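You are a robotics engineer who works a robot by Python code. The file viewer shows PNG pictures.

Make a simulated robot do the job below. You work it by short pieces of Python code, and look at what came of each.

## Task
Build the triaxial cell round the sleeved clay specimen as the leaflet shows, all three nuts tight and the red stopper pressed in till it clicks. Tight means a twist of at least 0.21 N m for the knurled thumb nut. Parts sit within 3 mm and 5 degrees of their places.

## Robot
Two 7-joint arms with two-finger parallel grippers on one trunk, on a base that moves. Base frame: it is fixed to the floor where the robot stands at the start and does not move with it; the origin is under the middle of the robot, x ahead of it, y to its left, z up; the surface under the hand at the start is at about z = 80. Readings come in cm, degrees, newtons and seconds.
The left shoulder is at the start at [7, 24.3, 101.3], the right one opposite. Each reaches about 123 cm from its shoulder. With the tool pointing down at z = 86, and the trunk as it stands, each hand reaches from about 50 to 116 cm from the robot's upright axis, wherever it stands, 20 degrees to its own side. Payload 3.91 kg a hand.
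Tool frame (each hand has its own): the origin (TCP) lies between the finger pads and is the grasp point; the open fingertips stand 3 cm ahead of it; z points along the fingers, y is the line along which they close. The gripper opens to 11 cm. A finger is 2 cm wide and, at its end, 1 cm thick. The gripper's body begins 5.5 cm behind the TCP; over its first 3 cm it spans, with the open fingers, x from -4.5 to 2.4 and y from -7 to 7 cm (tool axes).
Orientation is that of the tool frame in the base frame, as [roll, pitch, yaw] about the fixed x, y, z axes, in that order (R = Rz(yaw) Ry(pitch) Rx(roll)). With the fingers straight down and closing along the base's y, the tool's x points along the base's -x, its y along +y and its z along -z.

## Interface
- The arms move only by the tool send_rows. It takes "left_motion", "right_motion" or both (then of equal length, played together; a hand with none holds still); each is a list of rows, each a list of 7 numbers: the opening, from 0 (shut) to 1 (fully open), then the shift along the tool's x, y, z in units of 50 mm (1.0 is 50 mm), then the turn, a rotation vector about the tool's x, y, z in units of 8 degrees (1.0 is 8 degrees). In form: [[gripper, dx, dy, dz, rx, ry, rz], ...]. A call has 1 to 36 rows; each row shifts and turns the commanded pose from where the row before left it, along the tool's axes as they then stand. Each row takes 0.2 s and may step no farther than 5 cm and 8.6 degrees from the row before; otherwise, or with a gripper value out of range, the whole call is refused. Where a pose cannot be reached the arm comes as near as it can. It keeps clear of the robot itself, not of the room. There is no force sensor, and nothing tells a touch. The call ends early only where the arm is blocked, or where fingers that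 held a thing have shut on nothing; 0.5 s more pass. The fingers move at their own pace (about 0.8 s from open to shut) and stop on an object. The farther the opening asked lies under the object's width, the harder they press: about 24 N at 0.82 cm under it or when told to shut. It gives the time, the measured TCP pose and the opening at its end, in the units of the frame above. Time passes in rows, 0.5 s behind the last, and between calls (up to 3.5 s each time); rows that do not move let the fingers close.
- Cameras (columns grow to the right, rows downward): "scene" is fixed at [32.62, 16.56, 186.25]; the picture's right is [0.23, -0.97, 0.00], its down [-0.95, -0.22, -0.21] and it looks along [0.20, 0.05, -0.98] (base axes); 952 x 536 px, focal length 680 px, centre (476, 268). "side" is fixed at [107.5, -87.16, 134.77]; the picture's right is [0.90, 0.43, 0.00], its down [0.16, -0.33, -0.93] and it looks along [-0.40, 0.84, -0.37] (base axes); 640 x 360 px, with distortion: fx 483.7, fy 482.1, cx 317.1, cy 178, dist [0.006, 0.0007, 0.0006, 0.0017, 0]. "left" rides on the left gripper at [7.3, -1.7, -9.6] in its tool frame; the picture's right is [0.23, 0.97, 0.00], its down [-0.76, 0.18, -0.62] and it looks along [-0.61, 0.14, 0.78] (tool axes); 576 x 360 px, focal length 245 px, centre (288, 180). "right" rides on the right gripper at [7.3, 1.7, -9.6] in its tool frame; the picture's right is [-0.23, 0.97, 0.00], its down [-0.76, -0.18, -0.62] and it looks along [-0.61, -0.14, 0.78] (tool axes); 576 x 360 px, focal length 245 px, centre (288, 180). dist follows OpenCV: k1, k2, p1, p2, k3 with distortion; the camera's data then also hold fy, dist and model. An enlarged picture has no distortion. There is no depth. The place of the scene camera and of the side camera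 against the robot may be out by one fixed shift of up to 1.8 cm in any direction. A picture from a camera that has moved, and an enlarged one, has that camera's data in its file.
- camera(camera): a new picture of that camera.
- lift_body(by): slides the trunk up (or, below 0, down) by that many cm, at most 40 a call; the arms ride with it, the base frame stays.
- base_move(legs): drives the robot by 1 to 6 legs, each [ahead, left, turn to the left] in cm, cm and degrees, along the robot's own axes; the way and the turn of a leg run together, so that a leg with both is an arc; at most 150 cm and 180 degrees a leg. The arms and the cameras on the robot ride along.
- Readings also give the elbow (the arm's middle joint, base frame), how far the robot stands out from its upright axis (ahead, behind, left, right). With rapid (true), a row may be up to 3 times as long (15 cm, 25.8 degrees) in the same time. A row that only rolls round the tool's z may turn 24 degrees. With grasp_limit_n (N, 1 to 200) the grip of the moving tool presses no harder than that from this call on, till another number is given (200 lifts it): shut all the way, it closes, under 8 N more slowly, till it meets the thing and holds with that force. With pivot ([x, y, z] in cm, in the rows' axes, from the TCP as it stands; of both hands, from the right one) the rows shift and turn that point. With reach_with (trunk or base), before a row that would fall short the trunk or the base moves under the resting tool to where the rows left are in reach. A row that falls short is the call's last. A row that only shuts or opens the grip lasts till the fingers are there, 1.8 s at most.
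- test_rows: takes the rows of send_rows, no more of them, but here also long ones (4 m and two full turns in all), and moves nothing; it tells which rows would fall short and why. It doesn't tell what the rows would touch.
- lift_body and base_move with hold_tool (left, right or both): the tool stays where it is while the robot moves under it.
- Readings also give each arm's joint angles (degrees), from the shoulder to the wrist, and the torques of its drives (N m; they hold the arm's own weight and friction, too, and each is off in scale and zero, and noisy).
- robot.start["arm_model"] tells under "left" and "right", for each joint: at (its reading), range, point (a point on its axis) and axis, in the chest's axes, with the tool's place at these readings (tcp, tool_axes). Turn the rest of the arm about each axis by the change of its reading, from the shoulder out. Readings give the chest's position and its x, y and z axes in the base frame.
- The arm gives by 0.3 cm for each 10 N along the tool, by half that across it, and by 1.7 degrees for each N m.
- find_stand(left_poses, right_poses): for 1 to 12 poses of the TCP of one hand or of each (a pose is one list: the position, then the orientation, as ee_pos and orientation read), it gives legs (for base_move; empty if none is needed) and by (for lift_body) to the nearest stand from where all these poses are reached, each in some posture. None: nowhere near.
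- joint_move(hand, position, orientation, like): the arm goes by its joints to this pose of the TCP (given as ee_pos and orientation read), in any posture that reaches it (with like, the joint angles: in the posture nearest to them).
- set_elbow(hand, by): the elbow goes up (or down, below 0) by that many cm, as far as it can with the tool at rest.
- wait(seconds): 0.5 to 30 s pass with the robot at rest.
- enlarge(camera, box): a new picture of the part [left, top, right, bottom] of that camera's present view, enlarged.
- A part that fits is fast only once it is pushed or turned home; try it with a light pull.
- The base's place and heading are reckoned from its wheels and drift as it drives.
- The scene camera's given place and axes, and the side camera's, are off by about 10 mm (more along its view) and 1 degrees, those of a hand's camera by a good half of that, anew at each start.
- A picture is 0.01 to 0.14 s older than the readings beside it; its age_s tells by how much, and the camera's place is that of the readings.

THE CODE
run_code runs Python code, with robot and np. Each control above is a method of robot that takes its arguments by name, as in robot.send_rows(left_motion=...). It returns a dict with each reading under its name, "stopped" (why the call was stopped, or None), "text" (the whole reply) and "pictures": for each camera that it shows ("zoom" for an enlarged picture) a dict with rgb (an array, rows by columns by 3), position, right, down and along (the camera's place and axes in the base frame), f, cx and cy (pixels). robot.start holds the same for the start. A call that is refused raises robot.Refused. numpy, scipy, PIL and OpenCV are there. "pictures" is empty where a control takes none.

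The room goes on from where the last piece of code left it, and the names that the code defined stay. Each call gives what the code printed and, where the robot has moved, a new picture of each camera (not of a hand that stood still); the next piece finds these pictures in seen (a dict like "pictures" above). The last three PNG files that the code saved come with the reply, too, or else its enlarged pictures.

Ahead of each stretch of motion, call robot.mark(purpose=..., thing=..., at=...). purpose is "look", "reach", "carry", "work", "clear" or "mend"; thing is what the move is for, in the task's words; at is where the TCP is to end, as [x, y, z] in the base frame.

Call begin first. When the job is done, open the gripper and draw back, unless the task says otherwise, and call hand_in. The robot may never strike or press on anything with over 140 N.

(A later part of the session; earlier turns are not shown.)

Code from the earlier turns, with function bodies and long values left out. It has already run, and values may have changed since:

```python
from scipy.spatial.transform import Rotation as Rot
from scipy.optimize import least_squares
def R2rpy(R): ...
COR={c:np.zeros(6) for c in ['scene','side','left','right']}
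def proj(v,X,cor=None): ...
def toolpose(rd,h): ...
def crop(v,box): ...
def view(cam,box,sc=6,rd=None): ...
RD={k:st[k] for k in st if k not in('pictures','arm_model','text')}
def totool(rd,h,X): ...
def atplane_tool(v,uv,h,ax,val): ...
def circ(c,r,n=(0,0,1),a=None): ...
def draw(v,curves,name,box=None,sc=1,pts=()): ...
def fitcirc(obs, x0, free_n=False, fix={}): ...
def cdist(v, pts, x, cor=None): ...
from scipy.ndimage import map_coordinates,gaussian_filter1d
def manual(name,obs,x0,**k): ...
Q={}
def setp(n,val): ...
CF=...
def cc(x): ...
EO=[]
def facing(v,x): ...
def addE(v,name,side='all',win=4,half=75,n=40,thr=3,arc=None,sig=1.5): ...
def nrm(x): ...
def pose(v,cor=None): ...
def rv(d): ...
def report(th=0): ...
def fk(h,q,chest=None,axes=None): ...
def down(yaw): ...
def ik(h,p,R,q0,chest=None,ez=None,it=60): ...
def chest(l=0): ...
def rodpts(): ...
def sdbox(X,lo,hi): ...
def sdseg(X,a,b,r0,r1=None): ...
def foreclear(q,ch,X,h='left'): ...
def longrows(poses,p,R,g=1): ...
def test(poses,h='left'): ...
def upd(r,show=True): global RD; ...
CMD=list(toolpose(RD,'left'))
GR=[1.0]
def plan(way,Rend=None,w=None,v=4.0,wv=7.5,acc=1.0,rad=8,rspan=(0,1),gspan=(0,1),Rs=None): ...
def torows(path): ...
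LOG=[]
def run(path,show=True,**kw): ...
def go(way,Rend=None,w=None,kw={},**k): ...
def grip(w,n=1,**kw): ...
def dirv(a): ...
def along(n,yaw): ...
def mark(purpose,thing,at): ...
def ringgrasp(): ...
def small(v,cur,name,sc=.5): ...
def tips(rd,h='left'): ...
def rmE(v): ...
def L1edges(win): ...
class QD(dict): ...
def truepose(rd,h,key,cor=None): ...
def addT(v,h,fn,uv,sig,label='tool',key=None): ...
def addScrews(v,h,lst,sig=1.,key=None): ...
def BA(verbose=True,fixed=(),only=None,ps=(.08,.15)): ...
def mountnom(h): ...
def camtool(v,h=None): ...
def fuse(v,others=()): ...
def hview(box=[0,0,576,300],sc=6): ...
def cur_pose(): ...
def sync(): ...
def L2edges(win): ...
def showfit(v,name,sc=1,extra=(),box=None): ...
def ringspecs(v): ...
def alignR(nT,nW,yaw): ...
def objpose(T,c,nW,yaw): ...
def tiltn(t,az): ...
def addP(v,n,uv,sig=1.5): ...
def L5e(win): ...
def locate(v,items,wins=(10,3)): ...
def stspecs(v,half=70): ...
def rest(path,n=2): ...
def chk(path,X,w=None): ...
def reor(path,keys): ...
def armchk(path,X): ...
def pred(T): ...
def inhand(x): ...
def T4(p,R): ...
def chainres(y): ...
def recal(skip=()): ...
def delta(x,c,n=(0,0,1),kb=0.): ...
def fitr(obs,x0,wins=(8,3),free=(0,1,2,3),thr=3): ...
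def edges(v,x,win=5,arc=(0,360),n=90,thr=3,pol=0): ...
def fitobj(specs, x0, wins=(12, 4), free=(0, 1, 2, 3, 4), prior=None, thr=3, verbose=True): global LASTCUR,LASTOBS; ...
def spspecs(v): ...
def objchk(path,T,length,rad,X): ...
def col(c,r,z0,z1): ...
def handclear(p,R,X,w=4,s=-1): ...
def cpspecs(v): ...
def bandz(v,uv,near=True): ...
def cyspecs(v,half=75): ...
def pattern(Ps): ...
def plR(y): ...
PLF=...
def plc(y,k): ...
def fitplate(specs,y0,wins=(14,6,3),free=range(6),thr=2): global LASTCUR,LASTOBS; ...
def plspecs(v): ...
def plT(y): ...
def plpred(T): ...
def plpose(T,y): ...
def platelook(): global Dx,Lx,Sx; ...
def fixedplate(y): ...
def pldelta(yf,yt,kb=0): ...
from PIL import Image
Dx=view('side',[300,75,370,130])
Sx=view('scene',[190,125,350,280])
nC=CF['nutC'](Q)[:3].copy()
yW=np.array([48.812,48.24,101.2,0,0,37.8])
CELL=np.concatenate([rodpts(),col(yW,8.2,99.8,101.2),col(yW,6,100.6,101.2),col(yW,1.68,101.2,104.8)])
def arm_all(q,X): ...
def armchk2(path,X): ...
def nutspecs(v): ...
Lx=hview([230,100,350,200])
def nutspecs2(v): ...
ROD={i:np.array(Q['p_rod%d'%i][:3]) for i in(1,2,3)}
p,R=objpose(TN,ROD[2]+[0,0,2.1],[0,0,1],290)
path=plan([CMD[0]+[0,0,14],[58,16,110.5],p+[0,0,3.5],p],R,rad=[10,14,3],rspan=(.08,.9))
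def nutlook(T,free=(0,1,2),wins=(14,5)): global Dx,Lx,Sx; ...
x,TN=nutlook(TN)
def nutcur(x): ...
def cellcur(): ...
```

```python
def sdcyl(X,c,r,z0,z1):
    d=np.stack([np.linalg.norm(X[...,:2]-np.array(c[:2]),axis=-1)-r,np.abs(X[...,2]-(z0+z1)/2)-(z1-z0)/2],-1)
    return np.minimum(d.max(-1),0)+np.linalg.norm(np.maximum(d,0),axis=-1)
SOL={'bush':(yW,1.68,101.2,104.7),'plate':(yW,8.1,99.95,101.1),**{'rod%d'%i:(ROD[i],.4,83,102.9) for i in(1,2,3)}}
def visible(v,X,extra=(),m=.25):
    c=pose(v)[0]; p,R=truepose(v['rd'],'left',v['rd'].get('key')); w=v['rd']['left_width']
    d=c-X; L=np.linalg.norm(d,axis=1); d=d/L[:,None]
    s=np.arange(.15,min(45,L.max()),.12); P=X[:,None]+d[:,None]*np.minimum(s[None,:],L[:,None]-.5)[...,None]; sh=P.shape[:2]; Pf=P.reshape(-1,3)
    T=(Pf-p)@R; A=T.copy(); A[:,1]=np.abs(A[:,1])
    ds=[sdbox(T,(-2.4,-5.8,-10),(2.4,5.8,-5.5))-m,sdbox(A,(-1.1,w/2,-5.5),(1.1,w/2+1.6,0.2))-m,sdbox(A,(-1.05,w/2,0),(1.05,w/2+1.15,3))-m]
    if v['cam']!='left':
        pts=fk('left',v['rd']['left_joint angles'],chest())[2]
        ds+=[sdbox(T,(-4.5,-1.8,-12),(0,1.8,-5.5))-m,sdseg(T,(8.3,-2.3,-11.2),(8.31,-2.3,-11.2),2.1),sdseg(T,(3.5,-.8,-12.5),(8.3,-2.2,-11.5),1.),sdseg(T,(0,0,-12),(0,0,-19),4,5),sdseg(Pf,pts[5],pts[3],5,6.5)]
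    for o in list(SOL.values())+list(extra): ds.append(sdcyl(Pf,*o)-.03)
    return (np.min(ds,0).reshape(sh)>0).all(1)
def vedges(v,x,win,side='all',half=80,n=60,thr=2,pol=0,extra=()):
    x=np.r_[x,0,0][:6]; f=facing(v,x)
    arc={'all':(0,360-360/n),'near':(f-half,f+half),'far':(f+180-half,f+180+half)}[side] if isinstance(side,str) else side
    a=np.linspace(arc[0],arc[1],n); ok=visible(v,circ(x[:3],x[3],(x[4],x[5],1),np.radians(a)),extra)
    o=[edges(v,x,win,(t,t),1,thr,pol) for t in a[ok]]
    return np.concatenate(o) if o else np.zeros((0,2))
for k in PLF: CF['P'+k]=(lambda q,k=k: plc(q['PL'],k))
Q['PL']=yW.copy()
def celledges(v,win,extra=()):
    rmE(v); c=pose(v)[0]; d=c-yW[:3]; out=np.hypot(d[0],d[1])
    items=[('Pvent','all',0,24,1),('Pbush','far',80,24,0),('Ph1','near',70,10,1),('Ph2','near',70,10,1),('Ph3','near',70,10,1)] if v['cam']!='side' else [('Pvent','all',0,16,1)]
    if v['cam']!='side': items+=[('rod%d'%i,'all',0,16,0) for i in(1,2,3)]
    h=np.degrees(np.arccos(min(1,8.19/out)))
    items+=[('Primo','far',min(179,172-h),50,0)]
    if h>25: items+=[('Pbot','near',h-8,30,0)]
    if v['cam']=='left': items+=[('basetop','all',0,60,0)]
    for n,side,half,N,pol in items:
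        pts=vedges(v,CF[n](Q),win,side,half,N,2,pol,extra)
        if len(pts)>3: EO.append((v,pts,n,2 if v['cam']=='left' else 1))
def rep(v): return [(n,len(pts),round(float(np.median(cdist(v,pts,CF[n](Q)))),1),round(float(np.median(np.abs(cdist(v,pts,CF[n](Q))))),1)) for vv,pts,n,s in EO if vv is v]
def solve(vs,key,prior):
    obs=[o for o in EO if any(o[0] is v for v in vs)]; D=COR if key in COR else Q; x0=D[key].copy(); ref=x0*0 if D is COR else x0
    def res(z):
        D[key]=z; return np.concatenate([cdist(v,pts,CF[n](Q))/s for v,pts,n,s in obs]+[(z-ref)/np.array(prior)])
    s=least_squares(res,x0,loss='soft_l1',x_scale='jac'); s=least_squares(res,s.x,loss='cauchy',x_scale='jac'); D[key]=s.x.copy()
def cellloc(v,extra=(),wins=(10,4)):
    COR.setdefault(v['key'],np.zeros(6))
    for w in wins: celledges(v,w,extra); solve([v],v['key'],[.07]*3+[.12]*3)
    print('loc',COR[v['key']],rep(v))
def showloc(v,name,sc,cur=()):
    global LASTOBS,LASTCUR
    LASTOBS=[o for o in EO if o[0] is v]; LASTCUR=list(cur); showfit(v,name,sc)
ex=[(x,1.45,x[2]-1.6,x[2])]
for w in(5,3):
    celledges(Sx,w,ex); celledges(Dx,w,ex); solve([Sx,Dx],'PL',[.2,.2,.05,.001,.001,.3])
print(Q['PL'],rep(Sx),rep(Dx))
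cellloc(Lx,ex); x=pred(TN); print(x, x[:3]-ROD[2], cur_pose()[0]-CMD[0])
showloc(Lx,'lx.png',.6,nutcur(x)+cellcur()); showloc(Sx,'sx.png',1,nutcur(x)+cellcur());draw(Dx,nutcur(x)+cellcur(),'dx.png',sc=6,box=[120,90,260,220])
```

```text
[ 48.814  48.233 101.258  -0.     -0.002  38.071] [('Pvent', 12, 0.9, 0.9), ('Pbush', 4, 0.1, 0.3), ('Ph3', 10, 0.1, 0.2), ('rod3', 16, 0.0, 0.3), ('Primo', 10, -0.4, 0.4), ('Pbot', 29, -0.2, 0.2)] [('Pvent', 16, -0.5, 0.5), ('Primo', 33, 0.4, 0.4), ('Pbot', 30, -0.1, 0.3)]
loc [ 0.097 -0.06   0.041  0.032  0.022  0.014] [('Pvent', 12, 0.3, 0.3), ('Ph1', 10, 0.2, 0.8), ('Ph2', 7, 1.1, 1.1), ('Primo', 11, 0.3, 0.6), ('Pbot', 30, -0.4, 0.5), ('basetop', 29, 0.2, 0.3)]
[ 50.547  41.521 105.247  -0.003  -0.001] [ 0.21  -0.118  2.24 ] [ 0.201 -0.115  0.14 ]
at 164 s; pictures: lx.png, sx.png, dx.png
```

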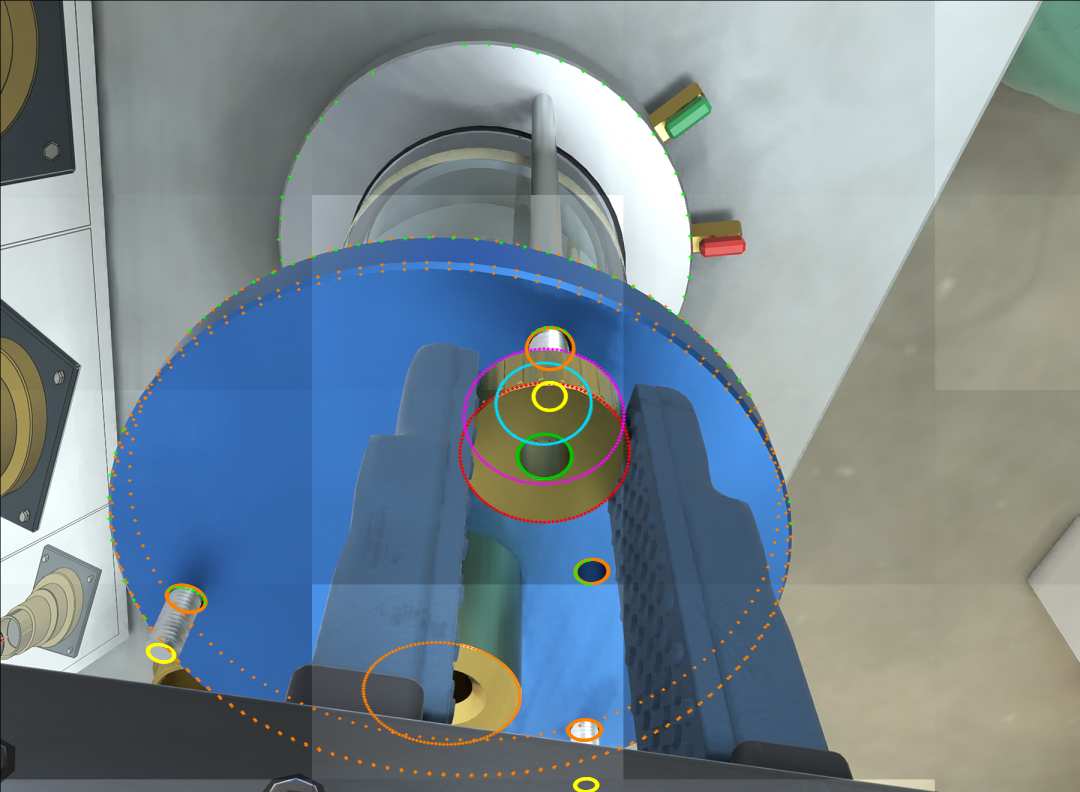

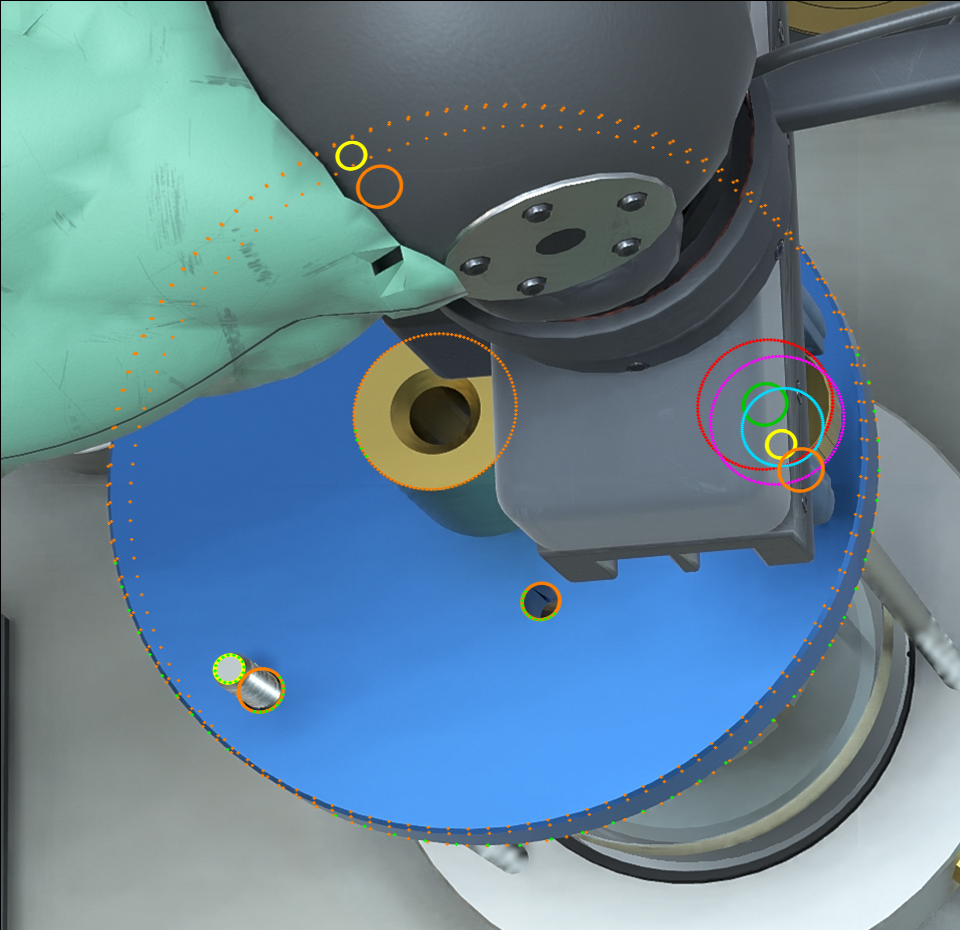

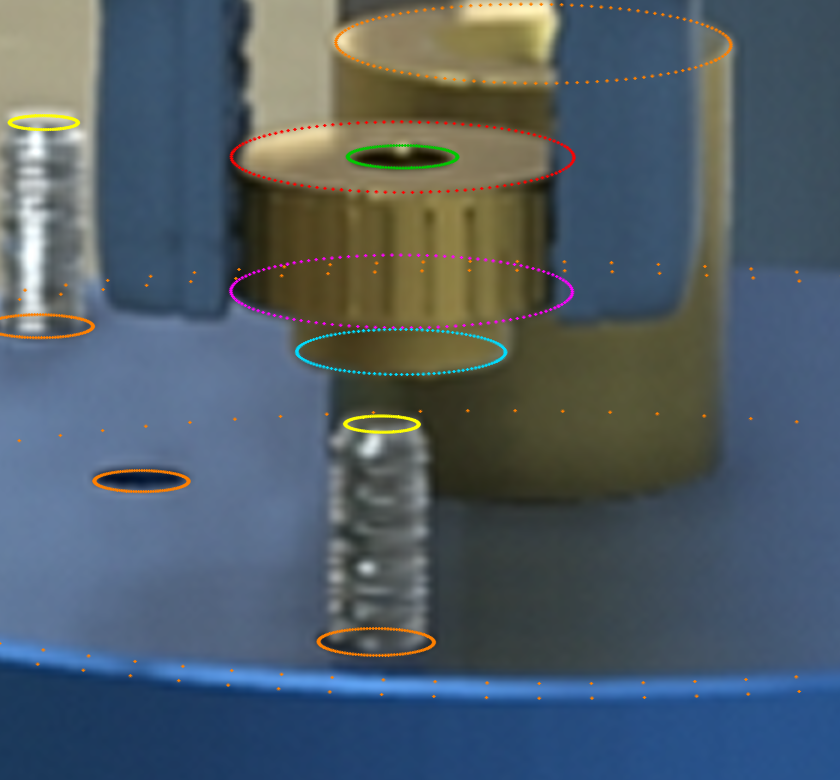

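```python
yW=Q['PL'].copy(); yW[2]=101.23; yW[3:5]=0; yW[5]=37.9; Q['PL']=yW.copy()
def nutlook(T,free=(0,1,2),wins=(14,5),rod=None,pics=True):
    global Lx,Dx,Sx
    Lx=hview([140,0,440,260]); Dx=view('side',[300,75,370,130])
    x=fitobj(nutspecs2(Lx),pred(T),wins=wins,free=free); T=inhand(x)
    cellloc(Lx,[(x,1.45,x[2]-1.6,x[2])]); x=pred(T); print('nut',x,'b',cur_pose()[0]-CMD[0],'off rod',None if rod is None else x[:3]-ROD[rod])
    if pics:
        showloc(Lx,'lx.png',.55,nutcur(x)+cellcur()); c=proj(Dx,x[:3]); draw(Dx,nutcur(x)[:2],'dx.png',sc=5,box=[c[0]-70,c[1]-40,c[0]+70,c[1]+90])
    return x,T
go([CMD[0]+[-.14,.08,-.42]],v=.3,acc=.5)
x,TN=nutlook(TN,rod=2)
```

```text
t 164.8 stopped None | pos [50.33, 41.54, 106.68] [-179.5, 0.0, -70.4] w 2.51
   q [57.9, 84.0, -70.4, 135.3, 78.0, -83.4, 161.0] elbow [15.33, 78.0, 132.49] tau [23.33, 18.48, 17.32, 1.2, -0.02, 0.13, 0.27] chest [1.08, 0.28, 136.29]
   rows 2 err [ 0.097 -0.048  0.097] [-0.038 -0.236 -0.401]
fit [ 50.339  41.664 104.787  -0.004  -0.   ] [('left', 40, 0.5, 0.5), ('left', 40, 0.1, 0.3), ('left', 40, -0.2, 0.3)]
in hand (array([-0.13 ,  0.   ,  1.902]), array([-0.002, -0.005, -1.   ]))
loc [ 0.029 -0.001  0.055  0.054  0.031 -0.211] [('Pvent', 14, 0.2, 0.2), ('Ph1', 10, 0.1, 1.0), ('Ph2', 4, 1.5, 1.5), ('Primo', 12, 0.2, 0.8), ('Pbot', 30, -0.2, 0.4), ('basetop', 28, 0.2, 0.3)]
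nut [ 50.367  41.665 104.842  -0.003  -0.001] b [ 0.163 -0.054  0.161] off rod [0.03  0.026 1.835]
at 165 s; pictures: scene, left, side, lx.png, dx.png
```

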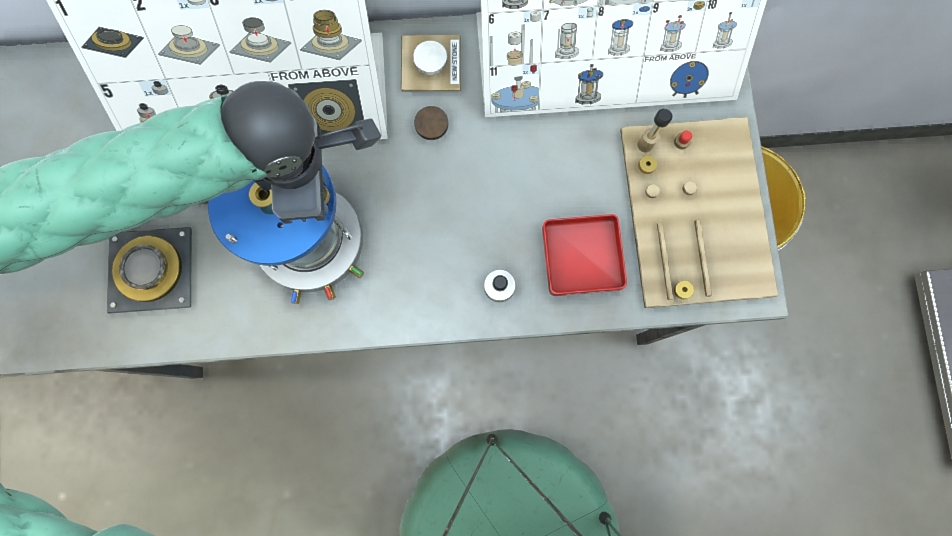

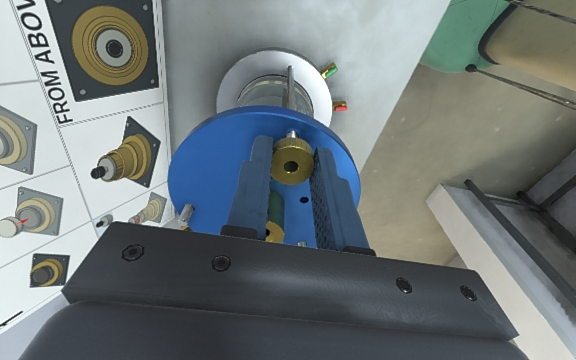

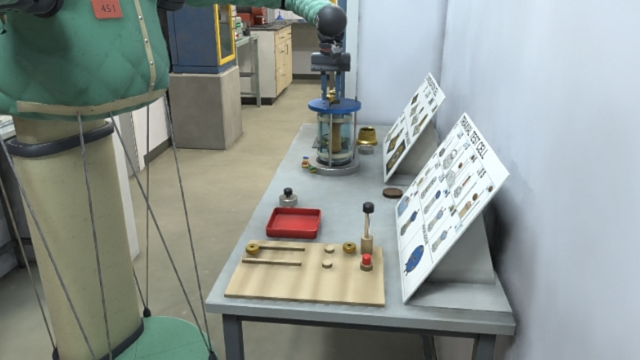

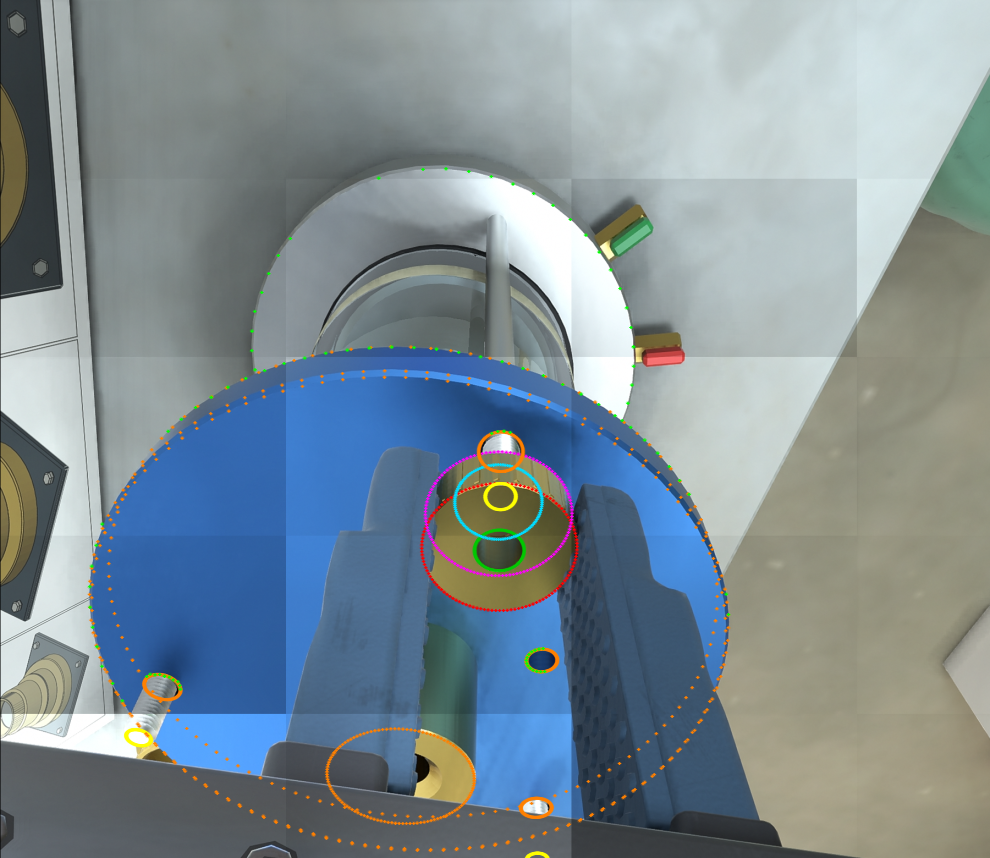

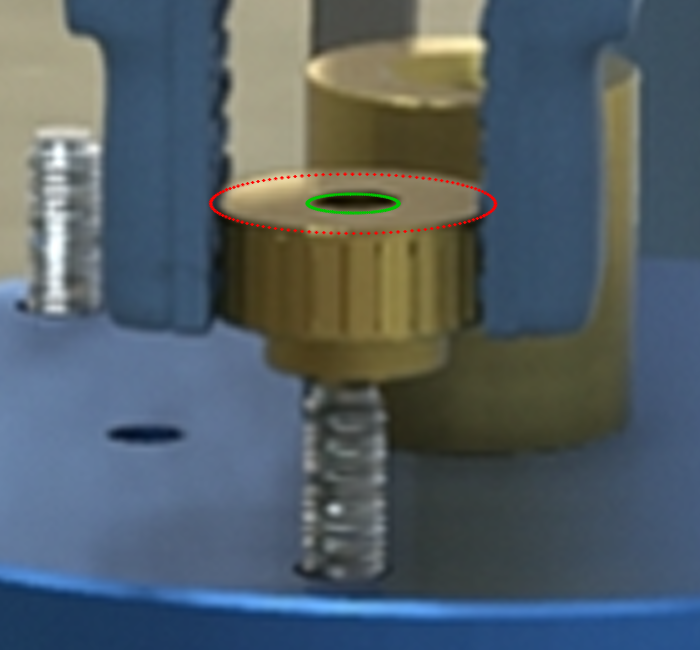

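```python
yW[5]=38.07; Q['PL']=yW.copy()
p=CMD[0]+[-.07,-.03,0]
path=[(p+[0,0,-dz],CMD[1],0.) for dz in(.05,.2,.4,.65,.9)]
run(path)
x,TN=nutlook(TN,rod=2)
```

```text
t 166.2 stopped None | pos [50.27, 41.59, 105.88] [-179.5, 0.0, -70.4] w 2.51
   q [57.2, 83.8, -70.8, 135.1, 77.1, -82.6, 161.1] elbow [15.31, 77.48, 132.53] tau [22.46, 18.49, 16.81, 1.19, -0.12, 0.1, 0.12] chest [1.09, 0.27, 136.29]
   rows 5 err [0.107 0.032 0.197] [-0.038 -0.236 -0.401]
fit [ 50.16   41.759 103.966  -0.003   0.   ] [('left', 33, 0.2, 0.2), ('left', 40, 0.0, 0.3), ('left', 40, -0.0, 0.3)]
in hand (array([-0.125, -0.   ,  1.893]), array([-0.002, -0.005, -1.   ]))
loc [ 0.149 -0.124  0.016  0.033  0.034 -0.015] [('Pvent', 15, 0.0, 0.1), ('Ph1', 9, 0.2, 0.8), ('Primo', 10, 0.1, 0.4), ('Pbot', 28, -0.2, 0.4), ('basetop', 28, 0.1, 0.3)]
nut [ 50.307  41.636 103.983  -0.003  -0.   ] b [ 0.173 -0.047  0.193] off rod [-0.03  -0.003  0.976]
at 166 s; pictures: scene, left, side, lx.png, dx.png
```

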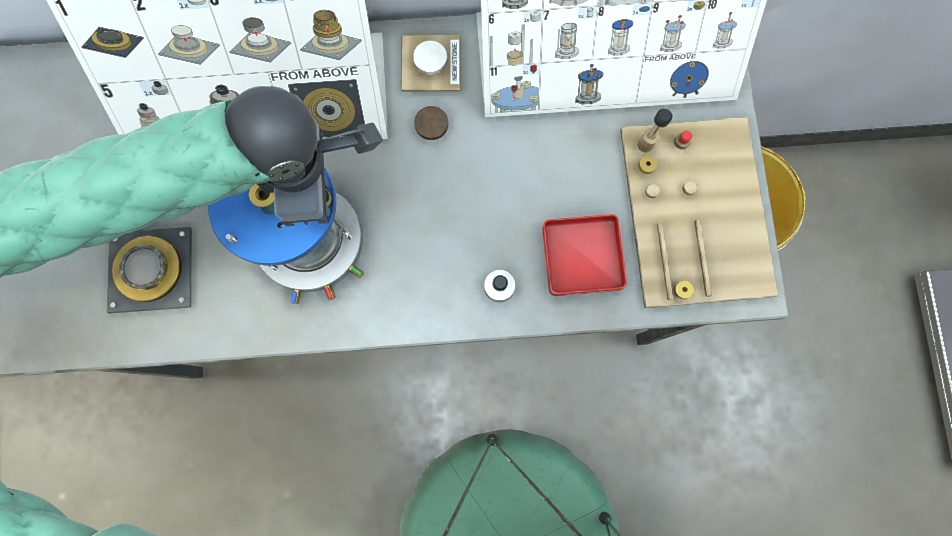

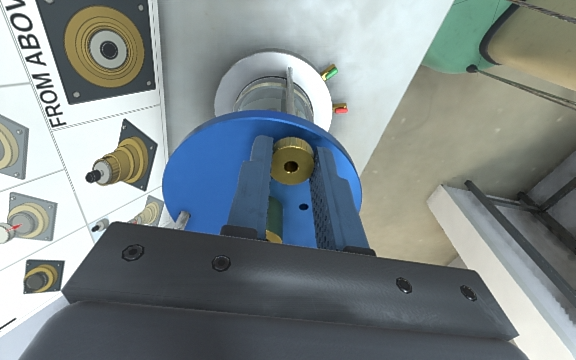

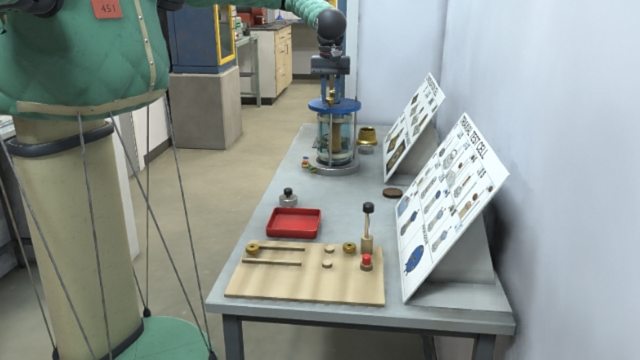

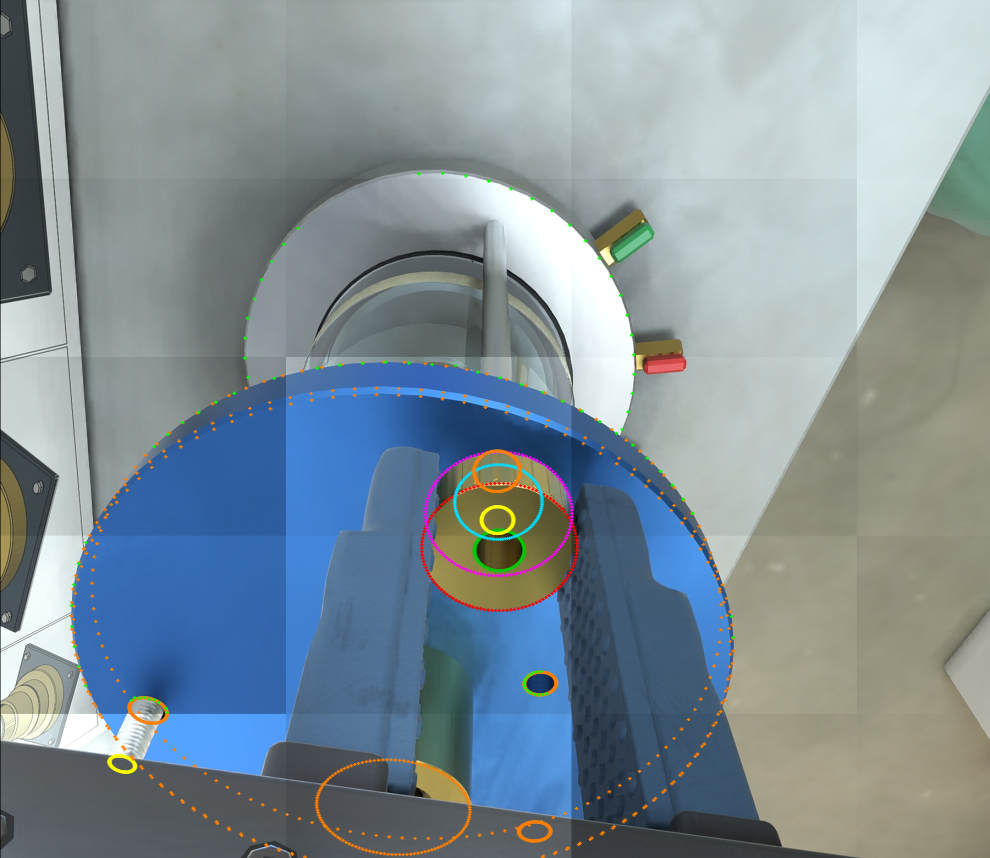

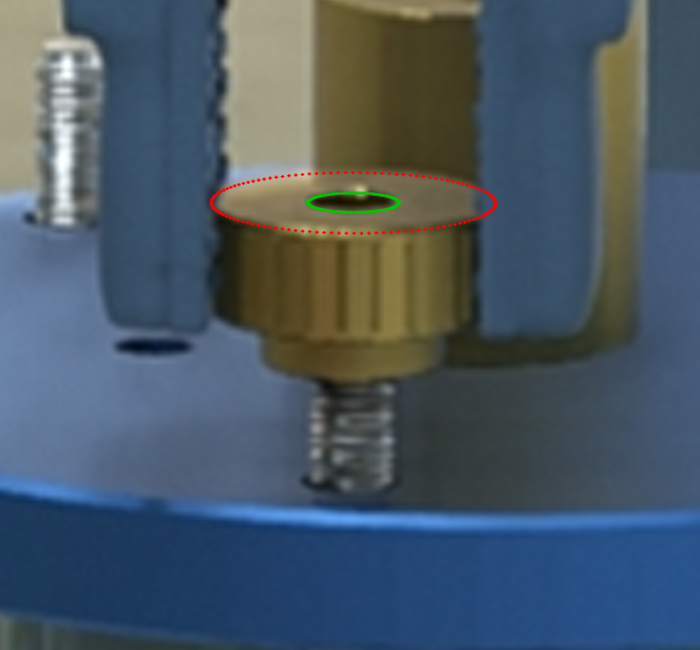

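```python
p=CMD[0]+[.01,0,0]
path=[(p+[0,0,-dz],CMD[1],0.) for dz in(.25,.5,.75,.95)]
run(path)
x,TN=nutlook(TN,rod=2)
```

```text
t 167.2 stopped None | pos [50.29, 41.65, 105.11] [-179.5, 0.0, -70.4] w 2.51
   q [56.6, 83.5, -71.1, 134.8, 76.4, -82.2, 161.1] elbow [15.74, 77.53, 131.99] tau [19.52, 18.08, 13.32, 2.05, 0.74, 0.03, 0.04] chest [1.05, 0.4, 136.29]
   rows 4 err [0.117 0.092 0.377] [-0.038 -0.236 -0.401]
fit [ 50.308  41.694 103.256  -0.004   0.   ] [('left', 36, 0.0, 0.5), ('left', 40, 0.0, 0.3), ('left', 40, 0.0, 0.3)]
in hand (array([-0.13 , -0.004,  1.9  ]), array([-0.002, -0.005, -1.   ]))
loc [ 0.028 -0.094  0.041  0.069  0.093 -0.051] [('Pvent', 14, 0.3, 0.3), ('Primo', 9, 0.3, 0.8), ('Pbot', 30, -0.2, 0.3), ('basetop', 29, 0.1, 0.4)]
nut [ 50.334  41.601 103.297  -0.002  -0.001] b [ 0.189 -0.089  0.464] off rod [-0.003 -0.037  0.291]
at 167 s; pictures: scene, left, side, lx.png, dx.png
```

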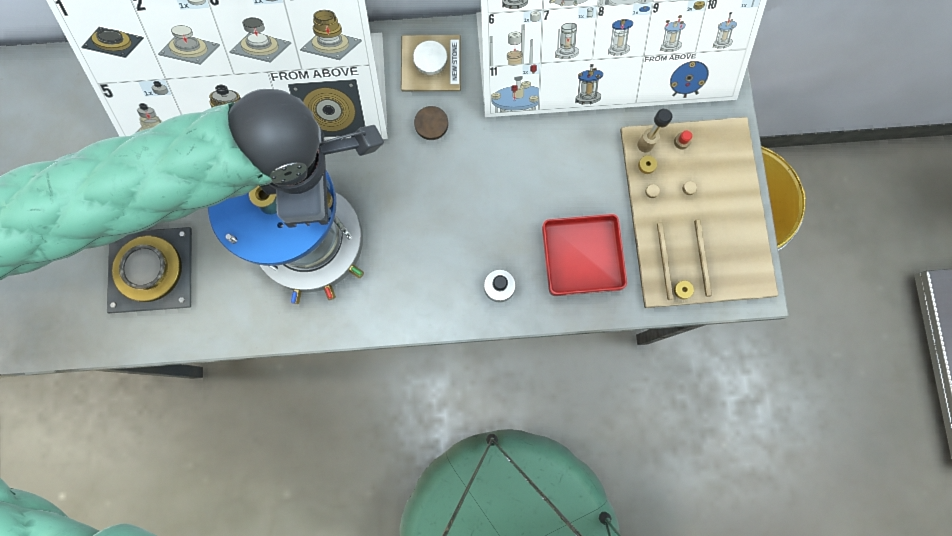

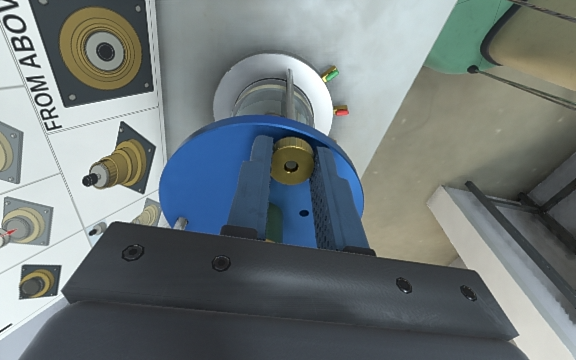

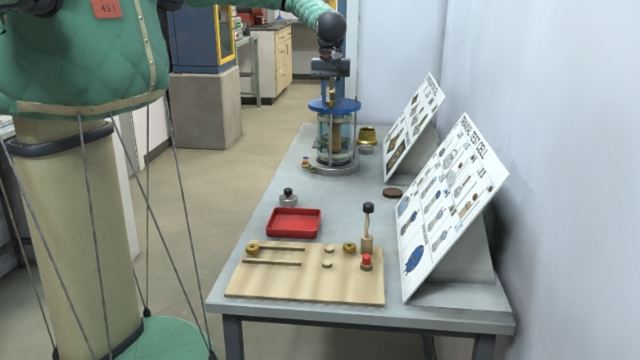

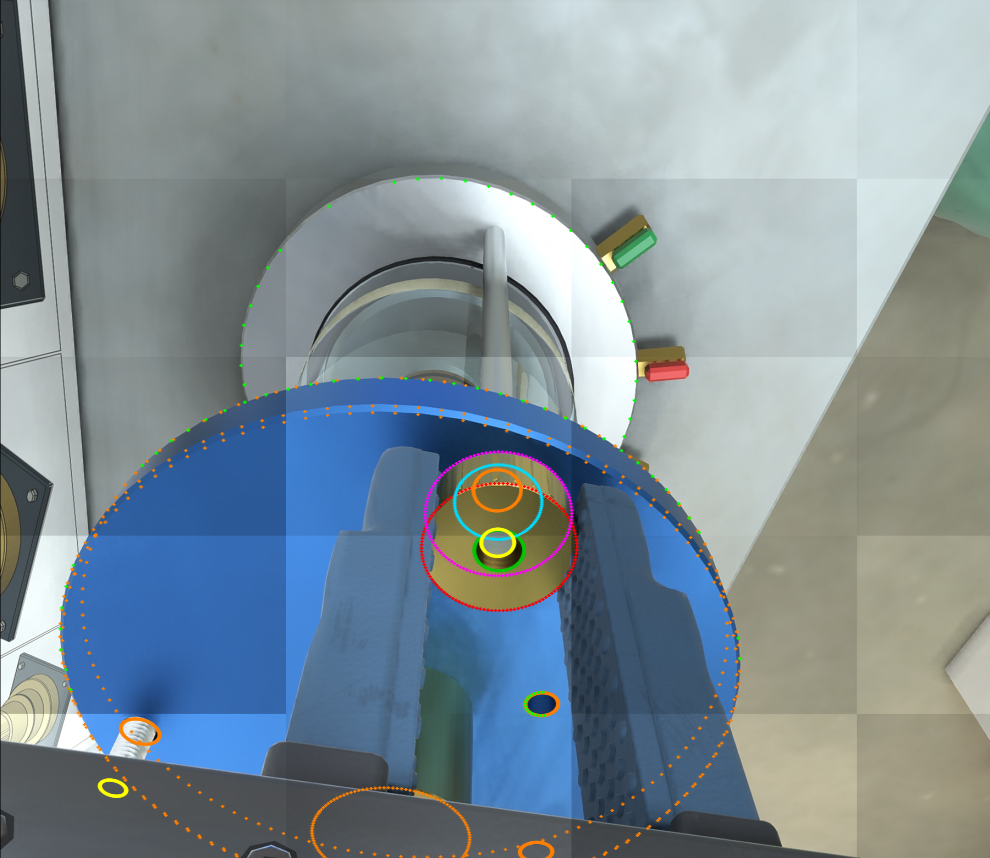

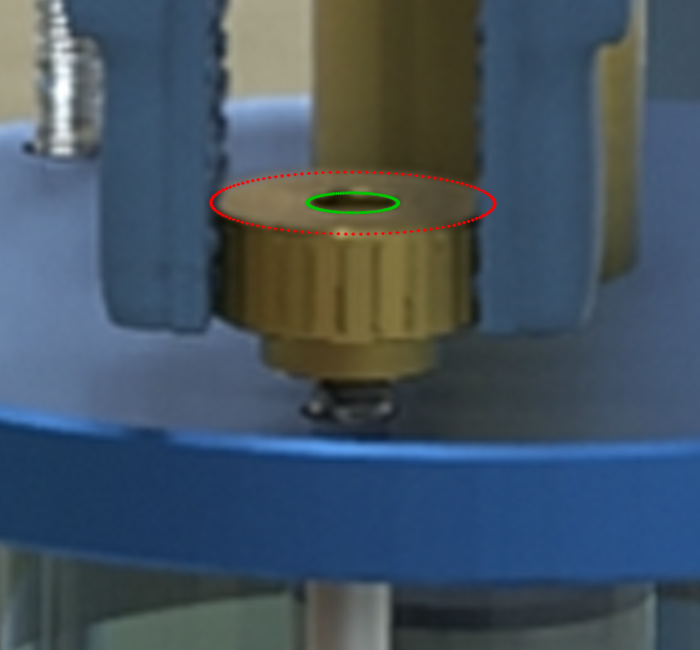

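```python
def prof(A,vm=20,ac=8):
    n=1
    while True:
        k=np.arange(n); du=np.minimum(vm,ac*np.minimum(k+.7,n-k-.3))
        if du.sum()>=abs(A): return du*A/du.sum()
        n+=1
def turn(A,piv=None,vm=20,ac=8,pre=(),post=(),**kw):
    g=GR[0]; rows=[[w/11,0,0,0,0,0,0] for w in pre]
    if len(pre): g=pre[-1]/11
    rows+=[[float(g),0,0,0,0,0,float(d/8)] for d in prof(A,vm,ac)]+[[w/11,0,0,0,0,0,0] for w in post]
    if piv is not None: kw['pivot']=[float(piv[0]),float(piv[1]),0.]
    r=robot.send_rows(left_motion=rows,**kw)
    pv=np.array(kw.get('pivot',[0,0,0.])); R2=CMD[1]@rv([0,0,A]); CMD[0]=CMD[0]+CMD[1]@pv-R2@pv; CMD[1]=R2; GR[0]=rows[-1][0]
    upd(r); LOG.append((CMD[0].copy(),CMD[1].copy(),dict(RD))); p,R=toolpose(RD,'left')
    print('   rows',len(rows),'err',p-CMD[0],Rot.from_matrix(R@CMD[1].T).as_rotvec(degrees=True))
    if r['stopped']: print('STOPPED',r['text']); raise RuntimeError('stopped')
    return r
print(R2rpy(CMD[1]),CMD[1][:,2])
mark('work','knurled thumb nut',CMD[0])
r=turn(160,TN[0],vm=16,ac=6)
x,TN=nutlook(TN,rod=2)
```

```text
[-179.709    0.116  -70.   ] [ 0.004  0.004 -1.   ]
t 170.3 stopped None | pos [50.21, 41.7, 105.11] [179.4, 0.3, 130.0] w 2.51
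   q [57.1, 83.9, -71.7, 134.9, 76.3, -81.9, 1.5] elbow [15.49, 77.78, 132.38] tau [20.16, 16.52, 13.15, 2.7, 0.48, 0.47, 0.13] chest [1.0, 0.28, 136.17]
   rows 13 err [ 0.159 -0.084  0.377] [-0.052 -0.419  0.001]
fit [ 50.325  41.574 103.246  -0.013  -0.008] [('left', 40, -0.0, 0.3), ('left', 40, -0.2, 0.5), ('left', 39, -0.0, 0.3)]
in hand (array([-0.14 ,  0.002,  1.877]), array([-0.002, -0.005, -1.   ]))
loc [ 0.032  0.06   0.008 -0.05   0.031  0.285] [('Pvent', 24, 1.2, 1.2), ('Pbush', 16, -0.1, 0.3), ('Primo', 12, -0.1, 0.3)]
nut [ 50.356  41.633 103.254  -0.013  -0.007] b [ 0.194 -0.051  0.398] off rod [ 0.02  -0.006  0.248]
at 170 s; pictures: scene, left, side, lx.png, dx.png
```

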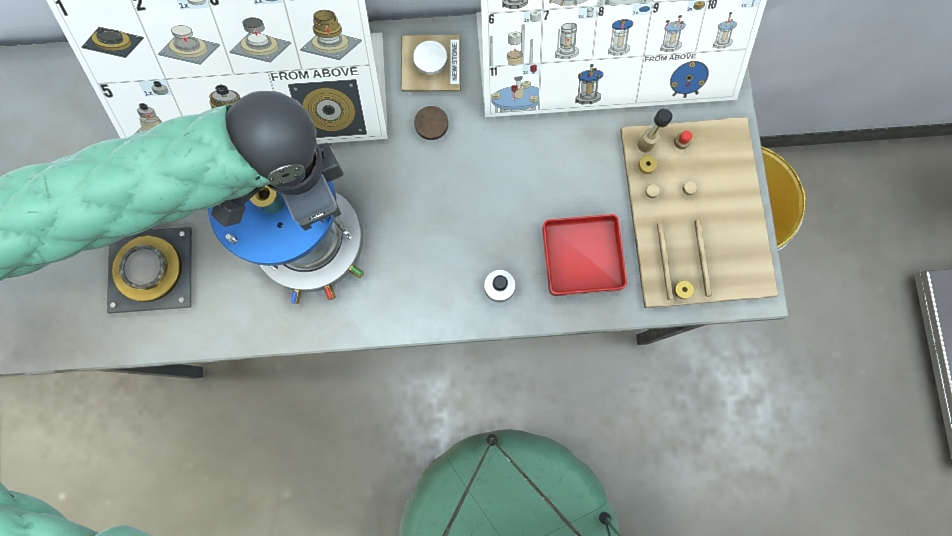

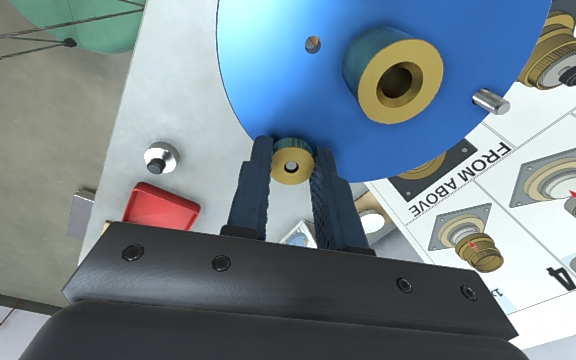

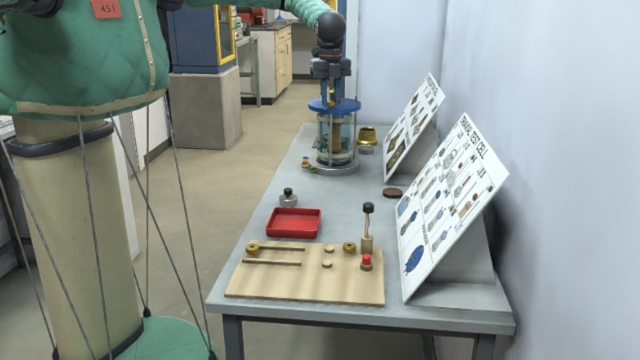

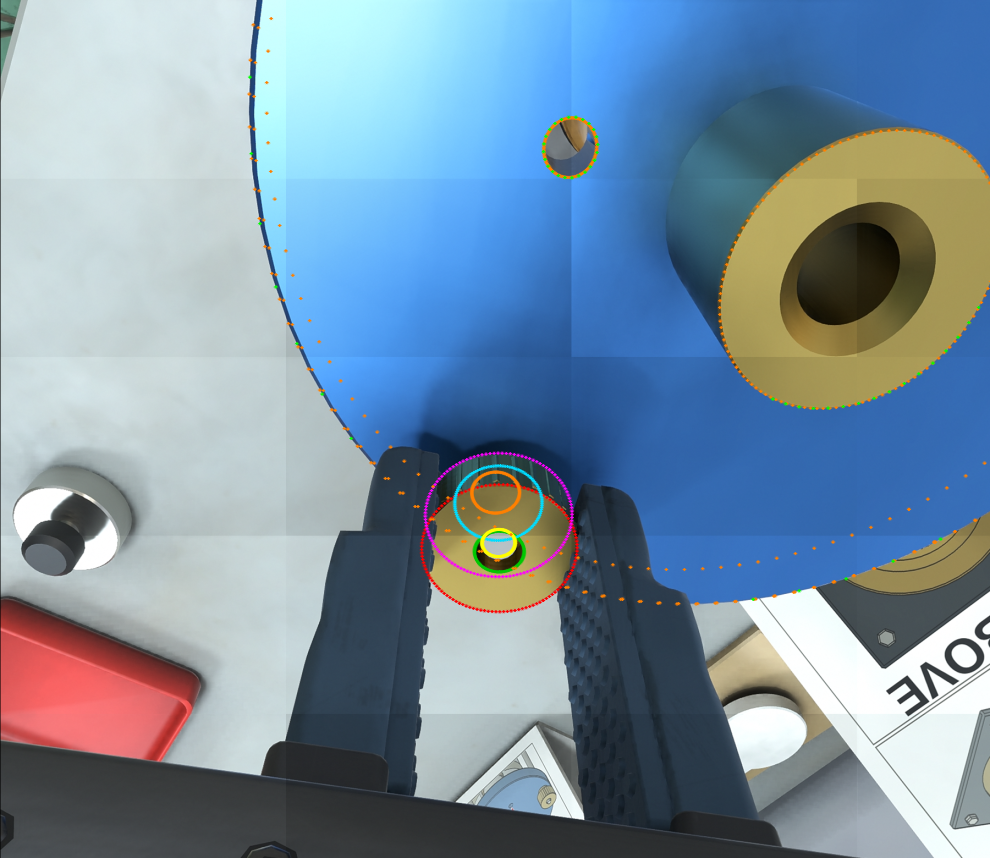

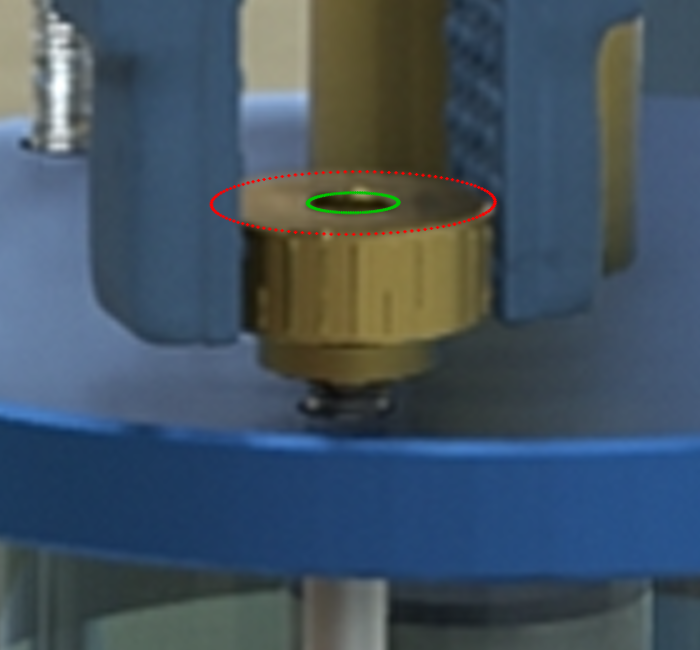

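```python
def nutframe(v,x):
    p,R=truepose(v['rd'],'left',v['key']); return np.degrees(np.arctan2(R[1,0],R[0,0]))
def unwrap(v,x,a,hs,r=1.4):
    n=nrm(x[3:]); out=[]
    for h in hs:
        uv=proj(v,circ(x[:3]+h*n,r,n,np.radians(a))); out.append(np.stack([map_coordinates(v['rgb'][...,c].astype(float),[uv[:,1],uv[:,0]],order=1) for c in range(3)],1))
    return np.array(out)
def poly(v,x,half=62):
    c=np.r_[x[:3],1.378,x[3:5]]; f=facing(v,c); A=[];D=[]
    for t in np.arange(f+180-half,f+180+half,.5):
        e=edges(v,c,4,(t,t),1,2)
        if len(e): A.append(t); D.append(cdist(v,e,c)[0])
    A=np.array(A); D=np.array(D); D=D-np.polyval(np.polyfit(A-A.mean(),D,3),A-A.mean()); return A,np.clip(D,-1.5,1.5)
def tipdepth(v,x,h0):
    c=np.r_[x[:3]+h0*nrm(x[3:]),.302,x[3:5]]
    for win in(6,3):
        f=facing(v,c); pts=edges(v,c,win,(f+95,f+265),30,2,(0,0,-1))
        s=least_squares(lambda z:cdist(v,pts,np.r_[x[:3]+z[0]*nrm(x[3:])+z[1]*dirv(f+90),.302,x[3:5]]),[h0,0],loss='cauchy'); c[:3]=x[:3]+s.x[0]*nrm(x[3:])+s.x[1]*dirv(f+90)
    return s.x,len(pts)
A,D=poly(Lx,x)
print([(N,round(abs(np.mean(D*np.exp(1j*N*np.radians(A)))),2)) for N in range(14,34,1)])
print(tipdepth(Lx,x,-.25))
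draw(Lx,[],'lz.png',box=[720,780,1100,1160],sc=2.5)
yw=nutframe(Lx,x); U=unwrap(Lx,x,yw+np.arange(-60,75,.15),np.arange(0.1,-1.2,-.01)); Image.fromarray(np.clip(U*1.8,0,255).astype(np.uint8)).save('u.png')
```

```text
[(14, np.float64(0.04)), (15, np.float64(0.06)), (16, np.float64(0.04)), (17, np.float64(0.04)), (18, np.float64(0.06)), (19, np.float64(0.04)), (20, np.float64(0.03)), (21, np.float64(0.03)), (22, np.float64(0.03)), (23, np.float64(0.11)), (24, np.float64(0.16)), (25, np.float64(0.13)), (26, np.float64(0.04)), (27, np.float64(0.04)), (28, np.float64(0.07)), (29, np.float64(0.04)), (30, np.float64(0.01)), (31, np.float64(0.03)), (32, np.float64(0.02)), (33, np.float64(0.01))]
(array([-0.189, -0.001]), 30)
at 170 s; pictures: lz.png, u.png
```

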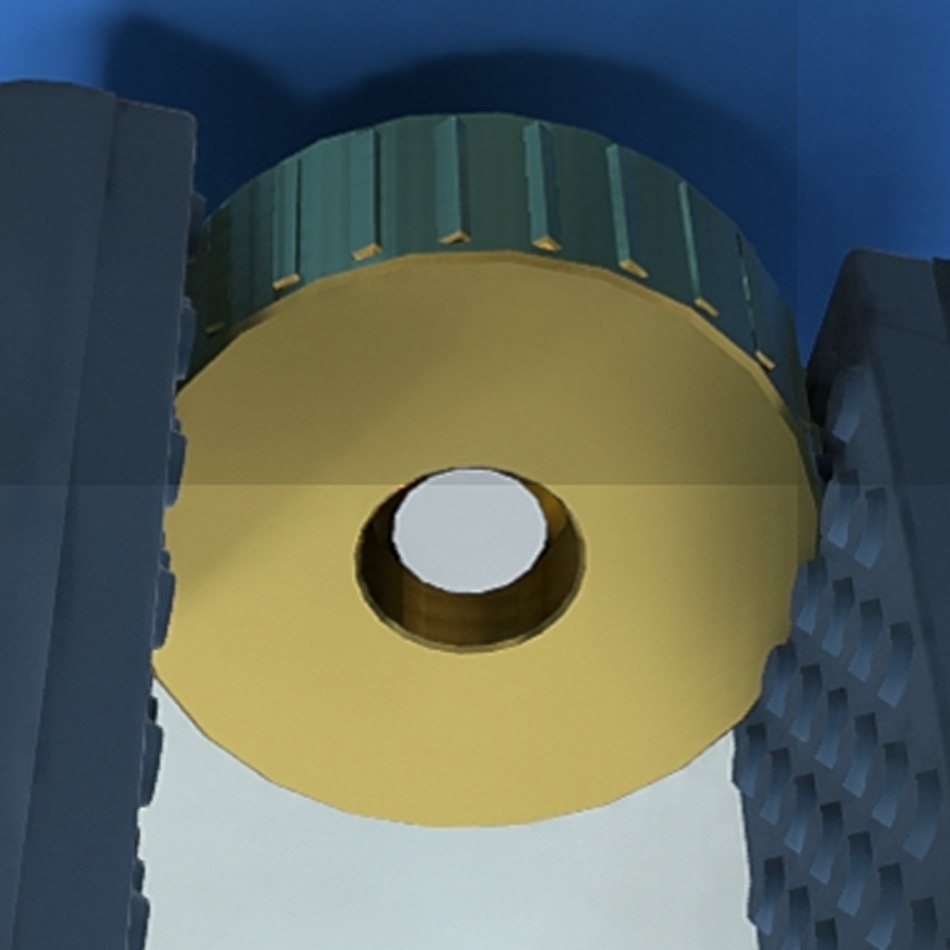

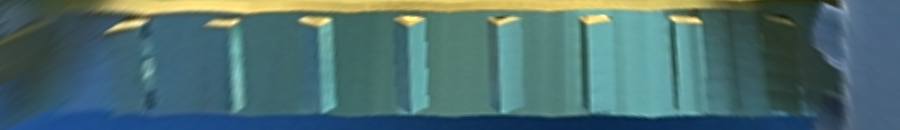

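```python
def ribs(v,x):
    yw=nutframe(v,x); a=np.arange(-35,48,.1); U=unwrap(v,x,yw+a,np.arange(-.09,-.14,-.01)).mean(0); s=U[:,0]+U[:,1]
    s=s-gaussian_filter1d(s,70); z=np.mean(s*np.exp(26j*np.radians(a))); r1=np.degrees(np.angle(z))/26
    A,D=poly(v,x); z2=np.mean(D*np.exp(24j*np.radians(A-yw))); r2=np.degrees(np.angle(z2))/24
    print('ribs in hand %.2f (amp %.1f) world %.2f | poly in hand %.2f (amp %.2f) world %.2f | yaw %.2f'%(r1,abs(z),(r1+yw)%(360/26),r2,abs(z2),(r2+yw)%15,yw)); return r1,r2,yw
ribs(Lx,x)
def Rd(yaw): return rv([.04,.3,0])@down(yaw)
def turn(A,piv=None,vm=20,ac=8,pre=(),post=(),adj=None,**kw):
    # adj=(shift in base, level?) is folded into the first, short row
    g=GR[0]; rows=[[w/11,0,0,0,0,0,0] for w in pre]
    if len(pre): g=pre[-1]/11
    pv=np.zeros(3) if piv is None else np.array(piv,float); c=CMD[0]+CMD[1]@pv; R=CMD[1].copy()
    for i,d in enumerate(prof(A,vm,ac)):
        R2=R@rv([0,0,d]); c2=c
        if i==0 and adj is not None:
            c2=c+np.array(adj,float); R2=Rd(np.degrees(np.arctan2(R2[1,0],R2[0,0])))
            rows.append([float(t) for t in [g,*(R.T@(c2-c)/5),*(Rot.from_matrix(R.T@R2).as_rotvec(degrees=True)/8)]])
        else: rows.append([float(g),0,0,0,0,0,float(d/8)])
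        R,c=R2,c2
    rows+=[[w/11,0,0,0,0,0,0] for w in post]
    if piv is not None: kw['pivot']=[float(t) for t in pv]
    r=robot.send_rows(left_motion=rows,**kw)
    CMD[0]=c-R@pv; CMD[1]=R; GR[0]=rows[-1][0]
    upd(r); LOG.append((CMD[0].copy(),CMD[1].copy(),dict(RD))); p,R=toolpose(RD,'left')
    print('   rows',len(rows),'err',p-CMD[0],Rot.from_matrix(R@CMD[1].T).as_rotvec(degrees=True))
    if r['stopped']: print('STOPPED',r['text']); raise RuntimeError('stopped')
    return r
print(toolpose(RD,'left')[1][:,2])
r=turn(162,TN[0],vm=18,ac=7,adj=[-.01,0,0])
x,TN=nutlook(TN,rod=2); ribs(Lx,x); print(tipdepth(Lx,x,103-x[2]+.05))
```

```text
ribs in hand 1.42 (amp 25.4) world 7.18 | poly in hand 6.80 (amp 0.16) world 2.17 | yaw 130.37
[ 0.011  0.003 -1.   ]
t 173.0 stopped None | pos [50.37, 41.61, 105.07] [-180.0, 0.1, -32.0] w 2.51
   q [61.4, 83.6, -76.2, 134.4, 77.1, -81.7, -160.5] elbow [15.77, 77.6, 132.15] tau [19.94, 14.28, 14.29, 1.05, 0.17, 0.2, 0.21] chest [1.03, 0.27, 136.17]
   rows 12 err [ 0.101 -0.002  0.338] [ 0.013 -0.215 -0.   ]
fit [ 50.281  41.692 103.207   0.003   0.006] [('left', 40, -0.2, 0.3), ('left', 40, -0.2, 0.5), ('left', 40, 0.0, 0.3)]
in hand (array([-0.132, -0.004,  1.854]), array([-0.002, -0.005, -1.   ]))
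loc [ 0.057 -0.074 -0.077  0.126  0.295 -0.009] [('Pbot', 28, -0.0, 0.2), ('basetop', 30, 0.2, 0.9)]
nut [ 50.329  41.622 103.131   0.008   0.004] b [ 0.183 -0.065  0.252] off rod [-0.008 -0.016  0.125]
ribs in hand 1.15 (amp 25.2) world 10.72 | poly in hand 7.26 (amp 0.20) world 5.29 | yaw -31.96
(array([-0.132,  0.   ]), 30)
at 173 s; pictures: scene, left, side, lx.png, dx.png
```

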